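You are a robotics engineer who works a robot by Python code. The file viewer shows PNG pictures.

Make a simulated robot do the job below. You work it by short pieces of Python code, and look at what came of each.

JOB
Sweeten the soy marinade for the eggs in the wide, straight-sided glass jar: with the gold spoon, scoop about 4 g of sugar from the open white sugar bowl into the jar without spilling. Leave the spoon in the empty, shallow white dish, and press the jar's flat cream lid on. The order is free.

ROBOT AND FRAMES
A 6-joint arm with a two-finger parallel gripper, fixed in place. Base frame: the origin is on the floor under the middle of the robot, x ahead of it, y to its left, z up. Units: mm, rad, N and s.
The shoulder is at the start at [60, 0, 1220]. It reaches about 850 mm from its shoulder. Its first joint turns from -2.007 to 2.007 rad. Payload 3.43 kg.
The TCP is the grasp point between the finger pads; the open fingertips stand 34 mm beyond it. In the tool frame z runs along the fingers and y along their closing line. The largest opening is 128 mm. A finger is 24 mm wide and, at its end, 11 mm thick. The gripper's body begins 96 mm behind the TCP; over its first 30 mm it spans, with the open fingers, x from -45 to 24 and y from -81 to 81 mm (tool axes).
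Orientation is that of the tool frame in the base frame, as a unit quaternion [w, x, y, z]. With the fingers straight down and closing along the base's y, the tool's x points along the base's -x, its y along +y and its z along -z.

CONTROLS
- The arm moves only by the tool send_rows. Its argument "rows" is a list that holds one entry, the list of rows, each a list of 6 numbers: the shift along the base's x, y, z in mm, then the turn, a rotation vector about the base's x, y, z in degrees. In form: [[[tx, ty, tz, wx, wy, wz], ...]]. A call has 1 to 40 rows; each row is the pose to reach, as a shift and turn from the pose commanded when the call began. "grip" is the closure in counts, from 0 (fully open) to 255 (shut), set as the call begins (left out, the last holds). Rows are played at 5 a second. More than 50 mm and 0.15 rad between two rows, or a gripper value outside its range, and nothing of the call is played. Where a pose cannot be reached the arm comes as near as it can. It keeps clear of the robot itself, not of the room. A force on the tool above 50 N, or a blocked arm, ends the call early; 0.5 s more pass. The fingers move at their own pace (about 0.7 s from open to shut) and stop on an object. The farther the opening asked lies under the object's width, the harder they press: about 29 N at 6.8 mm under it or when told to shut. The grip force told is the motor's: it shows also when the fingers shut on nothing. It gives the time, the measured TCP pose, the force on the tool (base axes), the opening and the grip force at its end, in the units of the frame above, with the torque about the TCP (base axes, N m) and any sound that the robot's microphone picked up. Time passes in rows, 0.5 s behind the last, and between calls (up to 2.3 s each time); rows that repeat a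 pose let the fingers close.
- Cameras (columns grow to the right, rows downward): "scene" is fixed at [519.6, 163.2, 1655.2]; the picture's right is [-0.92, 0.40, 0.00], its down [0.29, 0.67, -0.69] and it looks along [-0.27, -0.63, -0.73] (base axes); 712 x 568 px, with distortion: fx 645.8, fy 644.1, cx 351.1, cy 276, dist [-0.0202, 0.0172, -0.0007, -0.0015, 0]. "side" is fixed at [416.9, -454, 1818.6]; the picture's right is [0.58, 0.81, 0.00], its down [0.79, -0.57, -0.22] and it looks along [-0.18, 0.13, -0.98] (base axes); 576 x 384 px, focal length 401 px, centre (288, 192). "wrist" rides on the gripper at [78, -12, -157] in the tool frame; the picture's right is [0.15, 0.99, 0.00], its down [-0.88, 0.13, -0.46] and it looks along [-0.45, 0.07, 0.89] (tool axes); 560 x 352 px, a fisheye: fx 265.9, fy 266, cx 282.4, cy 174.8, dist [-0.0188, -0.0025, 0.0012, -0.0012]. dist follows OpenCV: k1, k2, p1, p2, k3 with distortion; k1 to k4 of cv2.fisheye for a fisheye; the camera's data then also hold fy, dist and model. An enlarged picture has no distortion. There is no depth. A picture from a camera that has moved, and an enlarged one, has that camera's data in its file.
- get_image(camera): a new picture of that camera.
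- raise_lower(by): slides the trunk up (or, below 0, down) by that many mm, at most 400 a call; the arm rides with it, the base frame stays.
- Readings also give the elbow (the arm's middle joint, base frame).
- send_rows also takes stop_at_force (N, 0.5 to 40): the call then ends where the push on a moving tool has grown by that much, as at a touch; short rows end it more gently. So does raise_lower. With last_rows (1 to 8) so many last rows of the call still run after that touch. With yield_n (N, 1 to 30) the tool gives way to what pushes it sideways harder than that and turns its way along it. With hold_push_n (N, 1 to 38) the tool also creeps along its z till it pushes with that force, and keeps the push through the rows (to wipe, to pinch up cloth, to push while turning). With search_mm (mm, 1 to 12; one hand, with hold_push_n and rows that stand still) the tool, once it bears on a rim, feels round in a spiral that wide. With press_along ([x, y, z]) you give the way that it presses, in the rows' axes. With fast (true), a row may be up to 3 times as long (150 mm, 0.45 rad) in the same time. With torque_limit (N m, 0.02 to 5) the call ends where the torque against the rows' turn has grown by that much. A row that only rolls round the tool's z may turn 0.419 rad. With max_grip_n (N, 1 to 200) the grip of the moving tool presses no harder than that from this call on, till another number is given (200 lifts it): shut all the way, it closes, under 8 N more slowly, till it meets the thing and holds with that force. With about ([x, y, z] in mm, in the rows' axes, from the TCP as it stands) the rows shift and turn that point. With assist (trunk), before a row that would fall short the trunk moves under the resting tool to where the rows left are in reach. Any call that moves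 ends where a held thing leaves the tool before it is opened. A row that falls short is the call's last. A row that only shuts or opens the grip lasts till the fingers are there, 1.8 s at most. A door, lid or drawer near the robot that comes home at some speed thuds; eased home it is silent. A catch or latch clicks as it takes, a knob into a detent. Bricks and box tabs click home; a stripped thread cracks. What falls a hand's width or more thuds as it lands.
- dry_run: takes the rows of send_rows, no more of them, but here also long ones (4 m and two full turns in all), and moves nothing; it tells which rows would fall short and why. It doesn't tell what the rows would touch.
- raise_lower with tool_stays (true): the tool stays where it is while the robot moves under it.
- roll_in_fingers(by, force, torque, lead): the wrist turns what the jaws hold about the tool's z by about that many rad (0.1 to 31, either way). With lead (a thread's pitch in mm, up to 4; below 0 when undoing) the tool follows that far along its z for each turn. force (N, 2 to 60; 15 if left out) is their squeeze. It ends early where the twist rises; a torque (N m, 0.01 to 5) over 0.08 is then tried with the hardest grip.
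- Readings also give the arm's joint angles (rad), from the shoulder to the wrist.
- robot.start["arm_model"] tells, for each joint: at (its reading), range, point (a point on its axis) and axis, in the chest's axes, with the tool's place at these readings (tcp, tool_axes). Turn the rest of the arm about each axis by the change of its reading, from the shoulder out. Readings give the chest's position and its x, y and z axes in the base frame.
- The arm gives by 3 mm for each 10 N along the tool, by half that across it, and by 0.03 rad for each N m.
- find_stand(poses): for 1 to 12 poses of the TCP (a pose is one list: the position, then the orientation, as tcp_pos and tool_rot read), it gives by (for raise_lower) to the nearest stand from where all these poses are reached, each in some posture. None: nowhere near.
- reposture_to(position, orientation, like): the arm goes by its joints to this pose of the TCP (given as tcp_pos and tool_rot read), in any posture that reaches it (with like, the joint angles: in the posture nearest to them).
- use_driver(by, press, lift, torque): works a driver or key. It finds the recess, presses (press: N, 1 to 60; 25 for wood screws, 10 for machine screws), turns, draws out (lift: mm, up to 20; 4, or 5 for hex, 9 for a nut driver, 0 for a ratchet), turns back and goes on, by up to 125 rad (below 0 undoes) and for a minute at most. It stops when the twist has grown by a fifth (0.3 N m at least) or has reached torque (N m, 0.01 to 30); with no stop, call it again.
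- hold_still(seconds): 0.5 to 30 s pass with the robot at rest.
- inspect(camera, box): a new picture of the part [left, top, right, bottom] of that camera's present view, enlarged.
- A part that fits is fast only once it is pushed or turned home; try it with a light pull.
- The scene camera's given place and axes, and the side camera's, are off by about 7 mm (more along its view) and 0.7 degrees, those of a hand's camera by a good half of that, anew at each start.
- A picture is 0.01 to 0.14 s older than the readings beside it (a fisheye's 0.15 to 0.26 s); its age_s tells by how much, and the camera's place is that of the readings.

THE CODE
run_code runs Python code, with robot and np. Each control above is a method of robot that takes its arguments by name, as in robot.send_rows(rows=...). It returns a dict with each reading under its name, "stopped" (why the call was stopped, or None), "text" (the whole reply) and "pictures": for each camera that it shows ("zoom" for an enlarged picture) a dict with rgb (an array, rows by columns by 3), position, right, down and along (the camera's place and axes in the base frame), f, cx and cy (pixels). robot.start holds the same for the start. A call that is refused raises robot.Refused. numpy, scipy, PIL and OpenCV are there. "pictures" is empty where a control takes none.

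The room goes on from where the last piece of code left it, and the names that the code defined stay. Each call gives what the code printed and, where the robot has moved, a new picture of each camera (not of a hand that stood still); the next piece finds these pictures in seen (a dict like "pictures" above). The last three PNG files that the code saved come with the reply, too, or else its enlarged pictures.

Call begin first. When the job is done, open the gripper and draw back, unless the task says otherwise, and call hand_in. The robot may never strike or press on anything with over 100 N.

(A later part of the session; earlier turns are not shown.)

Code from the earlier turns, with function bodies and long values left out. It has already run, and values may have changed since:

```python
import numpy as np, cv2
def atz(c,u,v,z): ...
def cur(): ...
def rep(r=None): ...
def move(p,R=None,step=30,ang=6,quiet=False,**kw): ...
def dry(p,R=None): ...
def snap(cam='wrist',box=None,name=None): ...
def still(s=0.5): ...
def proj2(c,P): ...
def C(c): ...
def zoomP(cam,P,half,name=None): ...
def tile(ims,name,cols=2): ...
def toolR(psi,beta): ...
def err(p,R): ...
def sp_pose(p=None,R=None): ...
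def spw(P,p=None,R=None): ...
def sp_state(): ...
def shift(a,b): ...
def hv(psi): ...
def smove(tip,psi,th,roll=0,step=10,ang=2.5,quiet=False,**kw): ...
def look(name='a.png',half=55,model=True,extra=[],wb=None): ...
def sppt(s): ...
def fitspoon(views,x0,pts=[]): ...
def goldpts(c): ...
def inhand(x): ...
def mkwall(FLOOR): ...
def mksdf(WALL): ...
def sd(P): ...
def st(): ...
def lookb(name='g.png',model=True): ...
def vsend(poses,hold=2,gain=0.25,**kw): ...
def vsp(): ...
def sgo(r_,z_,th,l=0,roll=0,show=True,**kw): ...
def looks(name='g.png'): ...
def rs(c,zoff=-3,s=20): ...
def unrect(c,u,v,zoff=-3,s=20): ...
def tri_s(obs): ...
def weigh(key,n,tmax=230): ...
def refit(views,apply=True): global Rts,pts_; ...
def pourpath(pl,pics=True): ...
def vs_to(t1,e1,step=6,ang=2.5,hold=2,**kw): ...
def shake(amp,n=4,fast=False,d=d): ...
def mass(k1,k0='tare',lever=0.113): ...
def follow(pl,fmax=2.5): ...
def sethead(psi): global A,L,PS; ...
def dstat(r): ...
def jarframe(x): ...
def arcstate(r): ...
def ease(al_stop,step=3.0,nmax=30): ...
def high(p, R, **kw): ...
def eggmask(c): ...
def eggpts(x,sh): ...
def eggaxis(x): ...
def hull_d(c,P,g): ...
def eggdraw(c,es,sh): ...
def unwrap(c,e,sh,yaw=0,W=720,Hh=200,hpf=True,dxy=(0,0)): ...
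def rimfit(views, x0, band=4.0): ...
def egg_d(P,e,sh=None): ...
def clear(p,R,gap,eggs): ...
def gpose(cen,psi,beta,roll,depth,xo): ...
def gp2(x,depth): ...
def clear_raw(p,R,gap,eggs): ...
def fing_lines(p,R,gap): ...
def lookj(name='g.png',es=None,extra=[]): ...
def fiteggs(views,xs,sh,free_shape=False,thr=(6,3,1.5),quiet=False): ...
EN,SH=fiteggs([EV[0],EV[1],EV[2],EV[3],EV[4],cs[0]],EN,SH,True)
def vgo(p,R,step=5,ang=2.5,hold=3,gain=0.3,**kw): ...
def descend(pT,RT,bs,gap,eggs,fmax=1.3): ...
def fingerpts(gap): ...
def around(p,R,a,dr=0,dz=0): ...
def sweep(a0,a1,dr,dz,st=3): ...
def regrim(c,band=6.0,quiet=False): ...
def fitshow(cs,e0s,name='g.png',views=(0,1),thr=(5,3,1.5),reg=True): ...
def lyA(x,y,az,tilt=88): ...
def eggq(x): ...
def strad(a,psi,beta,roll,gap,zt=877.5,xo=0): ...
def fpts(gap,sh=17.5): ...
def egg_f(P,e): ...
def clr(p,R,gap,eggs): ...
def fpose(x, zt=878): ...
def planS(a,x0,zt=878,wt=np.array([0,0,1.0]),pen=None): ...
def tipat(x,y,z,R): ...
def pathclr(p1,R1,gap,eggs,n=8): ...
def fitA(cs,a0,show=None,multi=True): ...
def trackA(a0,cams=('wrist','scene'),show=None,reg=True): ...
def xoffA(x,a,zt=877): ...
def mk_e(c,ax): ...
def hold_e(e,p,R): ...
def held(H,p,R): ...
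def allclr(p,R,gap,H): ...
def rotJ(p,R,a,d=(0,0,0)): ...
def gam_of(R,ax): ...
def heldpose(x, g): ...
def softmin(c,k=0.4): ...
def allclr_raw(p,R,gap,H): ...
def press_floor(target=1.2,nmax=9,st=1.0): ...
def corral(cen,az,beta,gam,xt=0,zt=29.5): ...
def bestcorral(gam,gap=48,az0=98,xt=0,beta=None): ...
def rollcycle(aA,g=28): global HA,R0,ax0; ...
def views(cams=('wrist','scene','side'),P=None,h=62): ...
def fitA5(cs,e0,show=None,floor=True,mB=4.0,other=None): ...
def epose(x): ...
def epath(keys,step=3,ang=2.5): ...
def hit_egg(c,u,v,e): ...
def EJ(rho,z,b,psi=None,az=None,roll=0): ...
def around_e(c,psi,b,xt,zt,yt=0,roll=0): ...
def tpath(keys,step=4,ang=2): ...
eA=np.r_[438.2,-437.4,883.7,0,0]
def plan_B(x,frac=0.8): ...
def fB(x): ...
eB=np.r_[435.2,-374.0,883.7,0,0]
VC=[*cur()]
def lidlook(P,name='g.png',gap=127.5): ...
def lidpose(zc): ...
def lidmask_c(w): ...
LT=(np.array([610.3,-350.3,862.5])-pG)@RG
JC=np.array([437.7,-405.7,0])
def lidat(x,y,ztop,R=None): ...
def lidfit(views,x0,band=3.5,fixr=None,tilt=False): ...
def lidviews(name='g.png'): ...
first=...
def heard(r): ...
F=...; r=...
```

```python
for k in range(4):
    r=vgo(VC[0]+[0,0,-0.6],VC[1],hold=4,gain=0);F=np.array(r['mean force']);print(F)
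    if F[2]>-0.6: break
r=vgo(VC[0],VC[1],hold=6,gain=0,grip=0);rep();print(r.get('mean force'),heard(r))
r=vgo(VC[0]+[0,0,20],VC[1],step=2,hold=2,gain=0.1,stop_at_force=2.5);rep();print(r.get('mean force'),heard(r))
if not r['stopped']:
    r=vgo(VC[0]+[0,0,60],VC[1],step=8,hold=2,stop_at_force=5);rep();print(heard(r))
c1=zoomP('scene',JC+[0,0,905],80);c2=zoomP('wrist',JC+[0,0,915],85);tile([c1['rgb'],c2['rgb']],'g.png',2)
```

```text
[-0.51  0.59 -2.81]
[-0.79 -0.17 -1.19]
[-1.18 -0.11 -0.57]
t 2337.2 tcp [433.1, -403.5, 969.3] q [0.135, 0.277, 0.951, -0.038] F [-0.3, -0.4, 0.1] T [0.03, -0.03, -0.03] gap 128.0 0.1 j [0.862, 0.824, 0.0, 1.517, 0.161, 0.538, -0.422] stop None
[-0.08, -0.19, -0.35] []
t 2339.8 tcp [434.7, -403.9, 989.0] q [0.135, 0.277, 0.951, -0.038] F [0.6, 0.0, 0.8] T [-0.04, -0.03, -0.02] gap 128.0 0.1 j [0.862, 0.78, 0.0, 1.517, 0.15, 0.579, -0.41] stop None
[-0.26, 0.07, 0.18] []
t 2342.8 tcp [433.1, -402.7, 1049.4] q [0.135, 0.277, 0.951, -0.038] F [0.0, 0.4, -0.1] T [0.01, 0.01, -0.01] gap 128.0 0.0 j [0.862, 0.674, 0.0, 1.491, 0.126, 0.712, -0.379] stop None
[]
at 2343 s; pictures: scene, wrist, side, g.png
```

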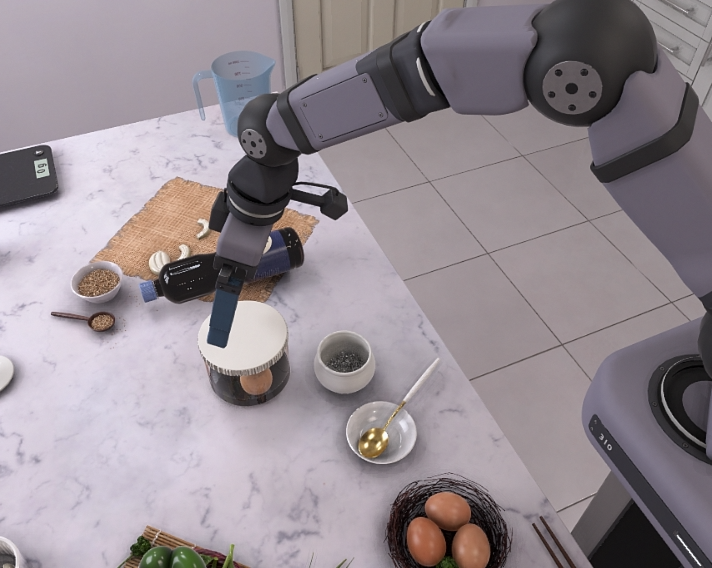

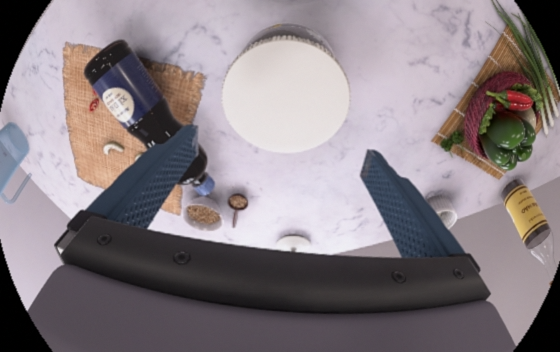

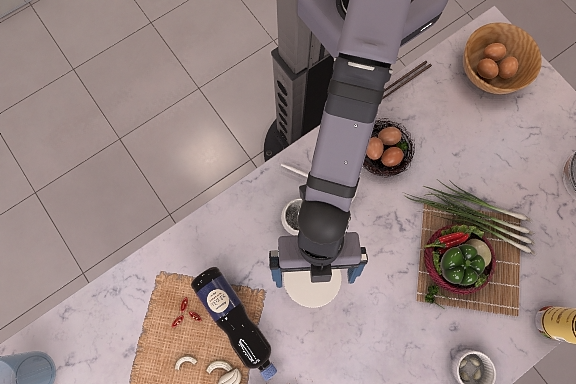

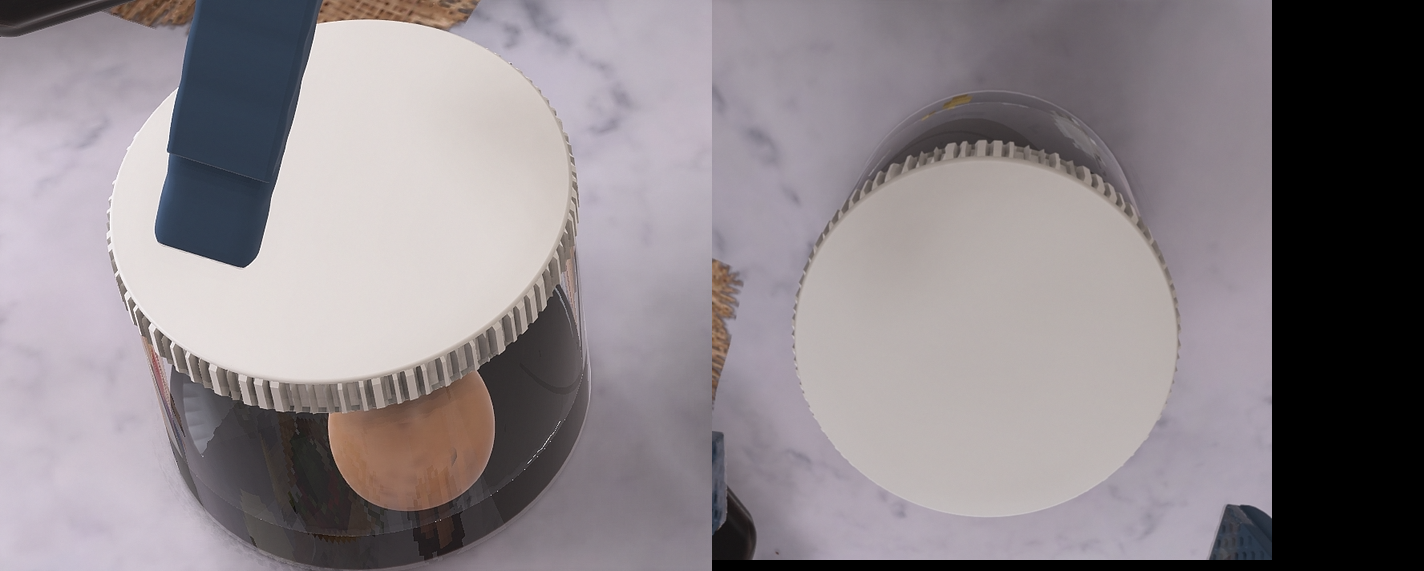

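```python
Rv=toolR(62,-31);pv=np.array([515,-272,950.])
dry(pv+[0,0,110],Rv);dry(pv,Rv)
high(np.array([505,-285,1060.]),toolR(100,-20))
high(pv+[0,0,110],Rv);rep()
move(pv,Rv,step=10,stop_at_force=4)
c=zoomP('wrist',JC+[0,0,900],80);c1=zoomP('scene',JC+[0,0,900],80)
tile([c['rgb'],eggdraw(c,[eA,eB],SH),c1['rgb']],'g.png',2)
```

```text
every row is in reach
every row is in reach
t 2347.2 tcp [514.0, -271.5, 1059.5] q [0.139, 0.825, 0.498, -0.229] F [-0.9, -0.4, -0.3] T [-0.01, -0.02, 0.03] gap 128.0 0.0 j [0.295, 0.883, 0.0, 1.166, -0.565, 1.258, 1.984] stop None
t 2352.0 tcp [514.3, -272.3, 948.5] q [0.139, 0.826, 0.496, -0.23] F [0.2, -1.0, -0.3] T [0.02, -0.03, -0.02] gap 128.0 0.0 j [0.295, 1.096, 0.0, 1.147, -0.607, 1.101, 2.105] stop None
at 2352 s; pictures: scene, wrist, side, g.png
```

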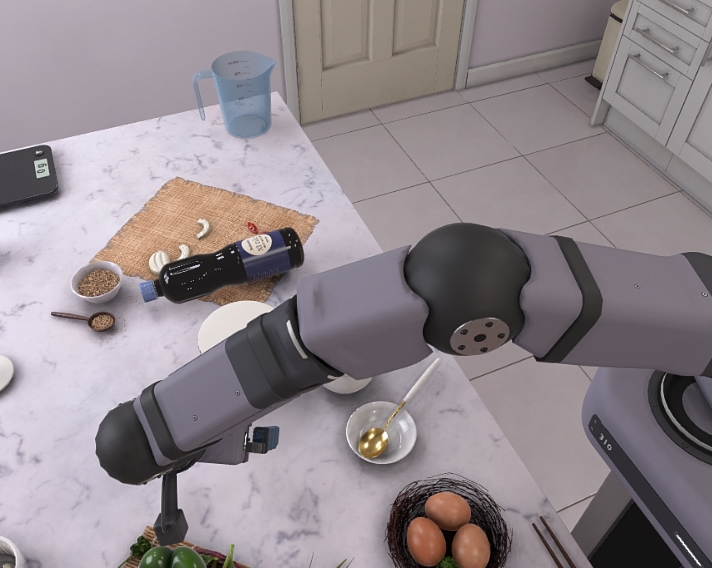

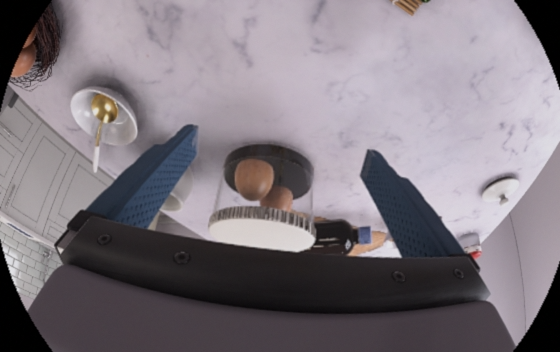

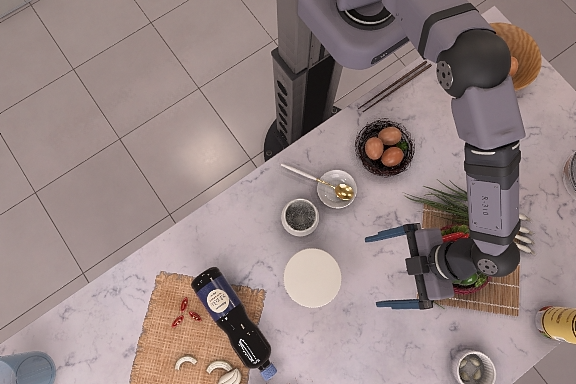

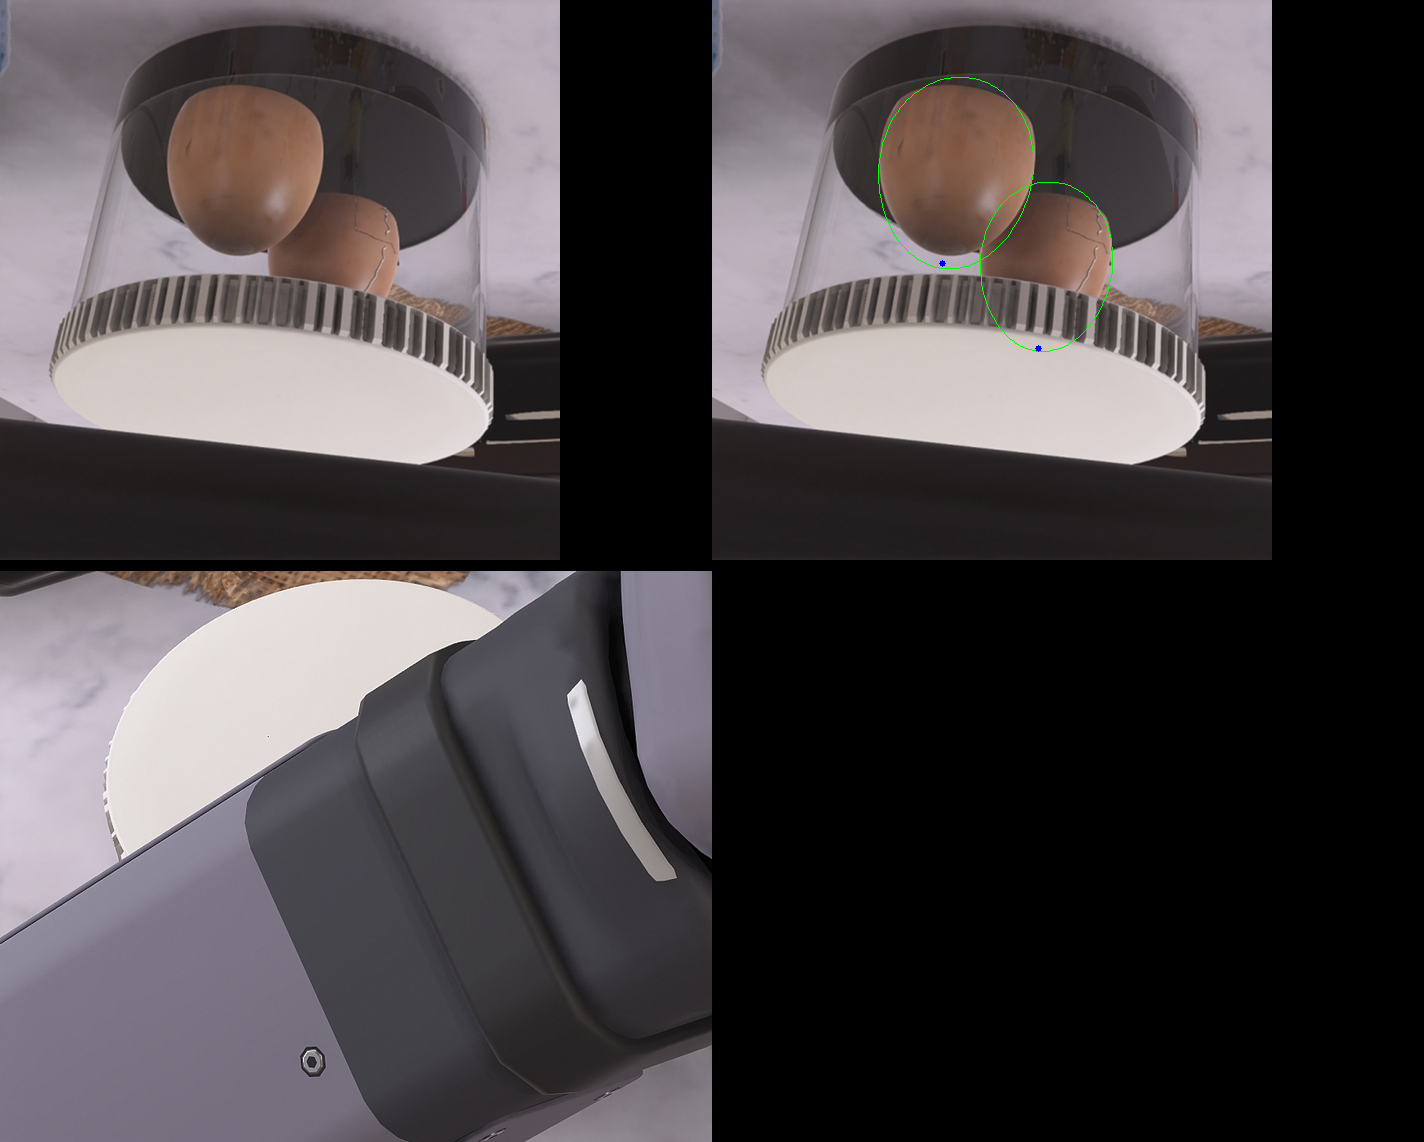

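```python
move(pv+[0,0,130],Rv,step=20,stop_at_force=6,quiet=True)
print(robot.start['tcp_pos'],robot.start['tool_rot'])
pe=np.array([400,-120,1130.]);Re=toolR(150,0);dry(pe,Re)
high(pe,Re);rep();still(2)
n1=snap('scene');n2=snap('side')
def cmp(a,b):
    d=np.abs(cv2.GaussianBlur(a,(0,0),1).astype(int)-cv2.GaussianBlur(b,(0,0),1).astype(int)).max(2);return np.repeat(np.clip(d*4,0,255).astype(np.uint8)[...,None],3,2)
a1=robot.start['pictures']['scene']['rgb'];a2=robot.start['pictures']['side']['rgb']
tile([a1,cmp(a1,n1['rgb']),a2,cmp(a2,n2['rgb'])],'h.png',2)
D=np.array([295,-255,875.])
tile([zoomP('scene',D,85)['rgb'],zoomP('side',D,95)['rgb'],zoomP('scene',np.array([385,-375,870.]),110)['rgb'],zoomP('side',np.array([385,-375,870.]),120)['rgb']],'g.png',2)
cj=[zoomP('scene',JC+[0,0,936],75),zoomP('side',JC+[0,0,946],75)];lidfit(cj,[438,-406.3,946,61.4]);lidfit(cj,[438,-406.3,946,61.4],tilt=True)
```

```text
[9.8, -441.7, 1197.0] [0.0, 0.001, 1.0, 0.001]
every row is in reach
t 2362.0 tcp [398.7, -121.6, 1131.0] q [-0.002, 0.259, 0.966, -0.001] F [-0.6, -0.6, 0.4] T [0.0, 0.01, 0.04] gap 128.0 0.0 j [0.34, 0.168, 0.0, 1.939, -0.003, 1.04, 0.183] stop None
lid [ 438.2  -406.28  946.47   61.24] slope deg [-0.  0.] [240, 240] 0.40895889106760563
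lid [ 438.38 -406.28  946.56   61.24] slope deg [-0.78  0.2 ] [240, 240] 0.29586837014343814
at 2364 s; pictures: scene, wrist, side, h.png, g.png
```

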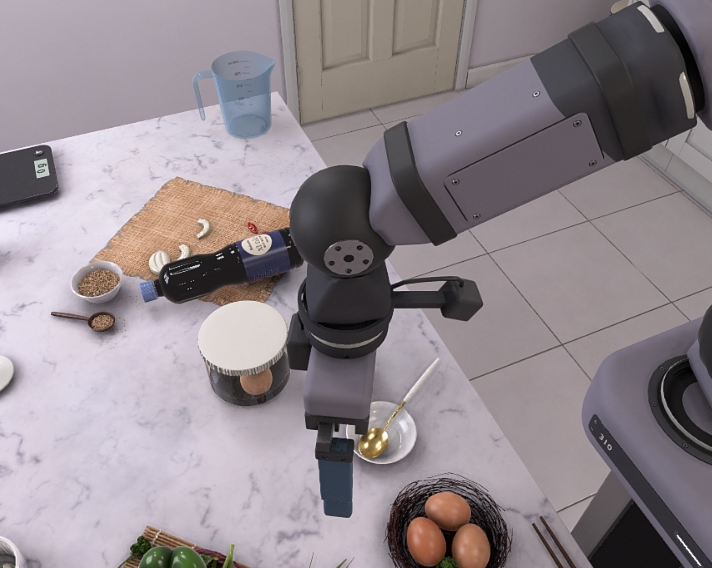

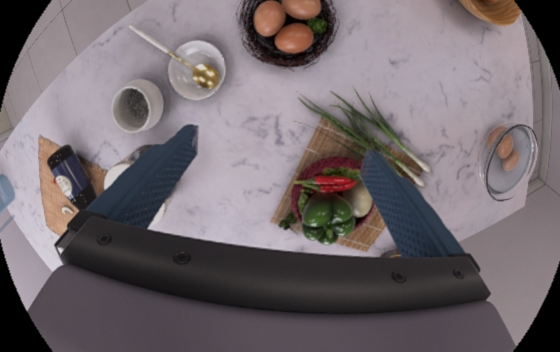

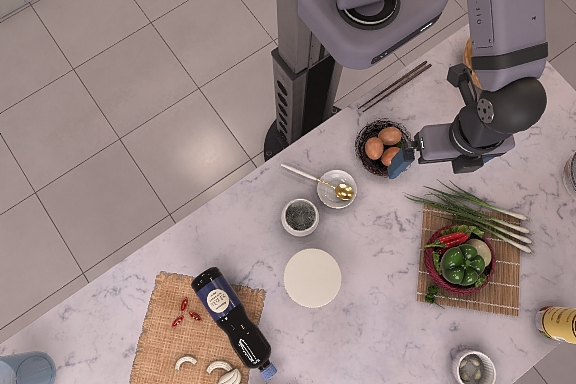

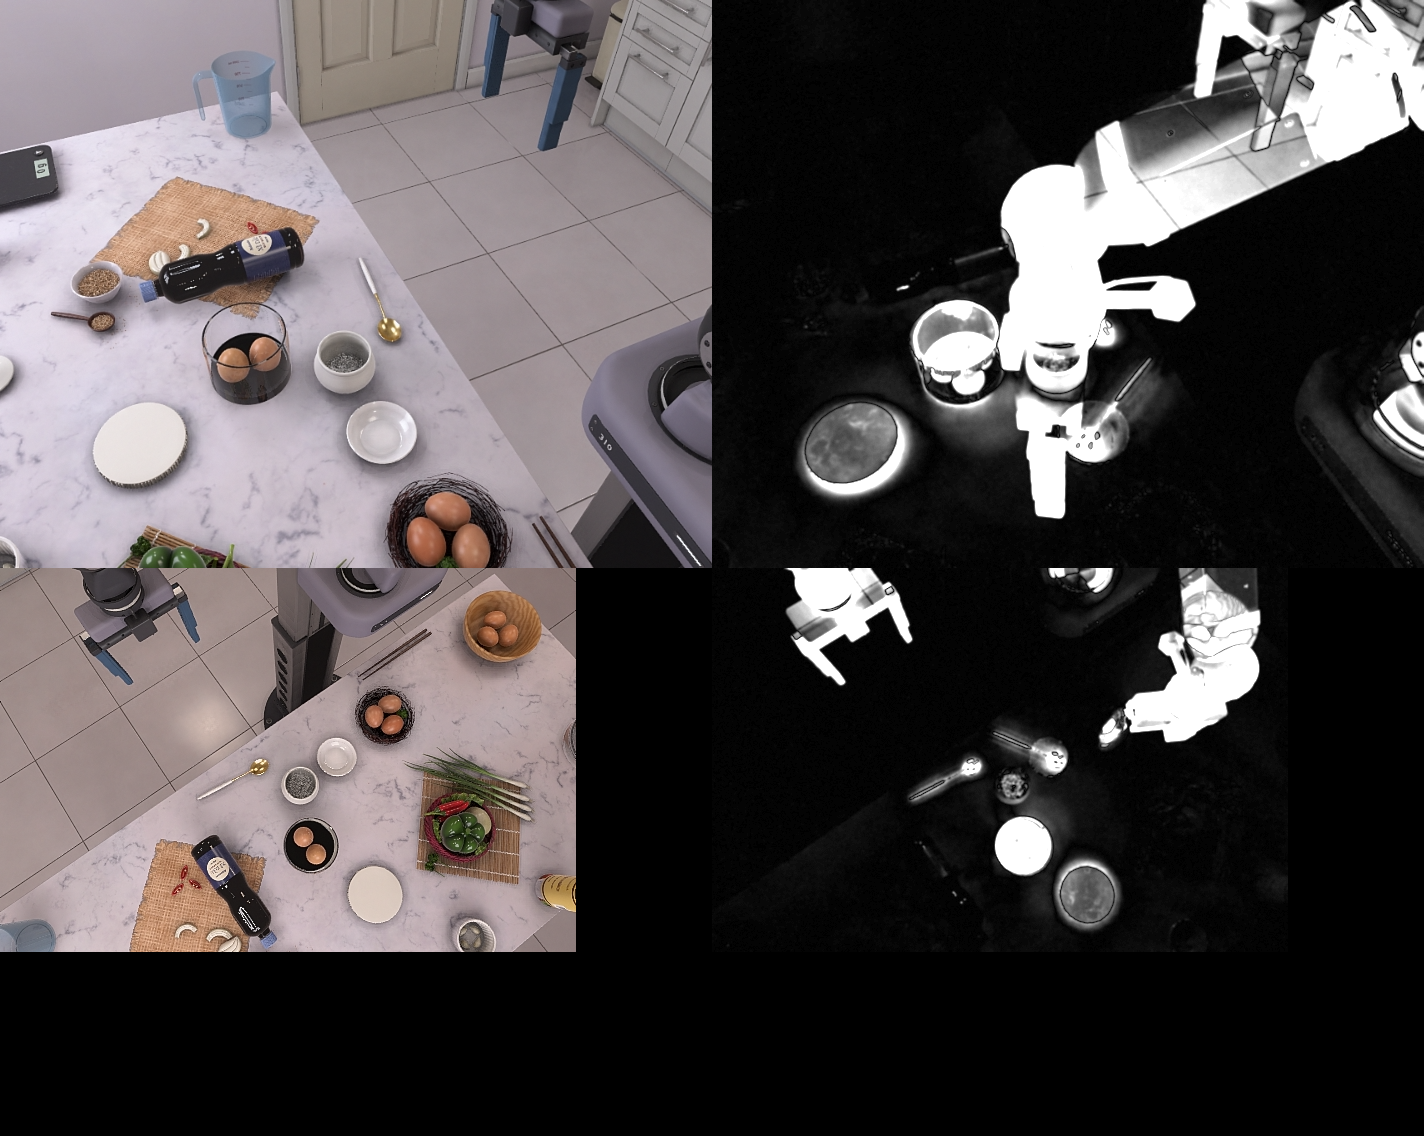

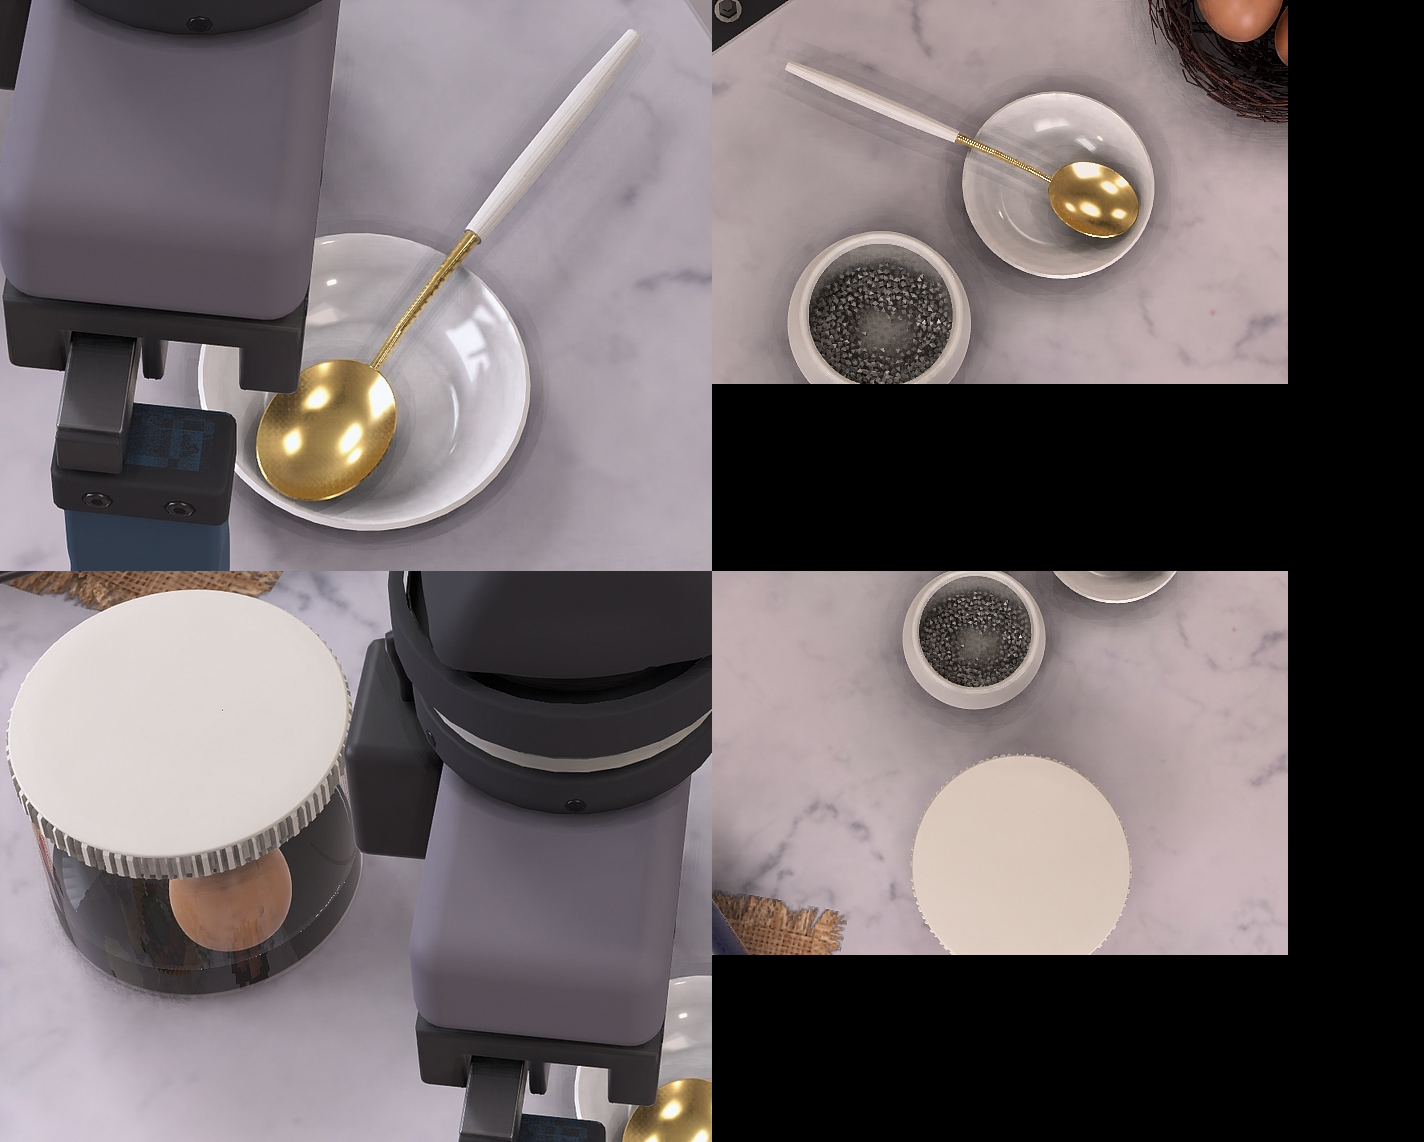

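```python
cz=zoomP('side',D,95);Ps=atz(cz,1212-712,312,850.6);print(Ps)
ims=[zoomP('side',Ps,25)['rgb']]
for cam,a,n in (('side',a2,n2),('scene',a1,n1)):
    u_,v_=proj2(C(n),Ps)[0].round().astype(int)
    for im in (a,n['rgb']): ims.append(cv2.resize(im[v_-12:v_+13,u_-12:u_+13],None,fx=14,fy=14,interpolation=cv2.INTER_CUBIC))
tile(ims,'g.png',3)
```

```text
[ 401.42 -201.32  850.6 ]
at 2364 s; pictures: g.png
```

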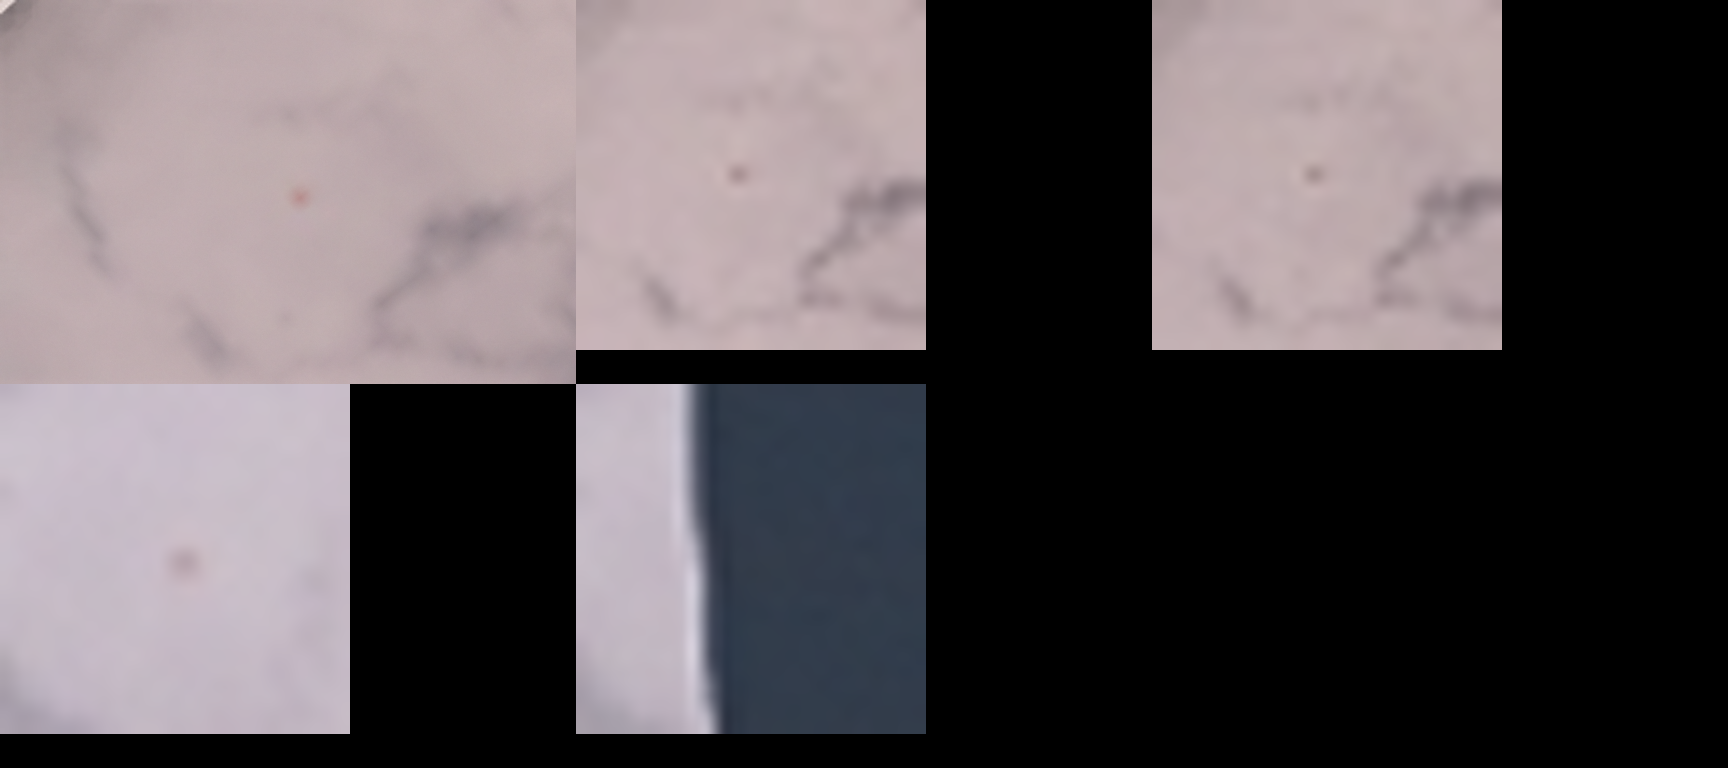

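Request:
hand_in()

```text
Handed in.
```

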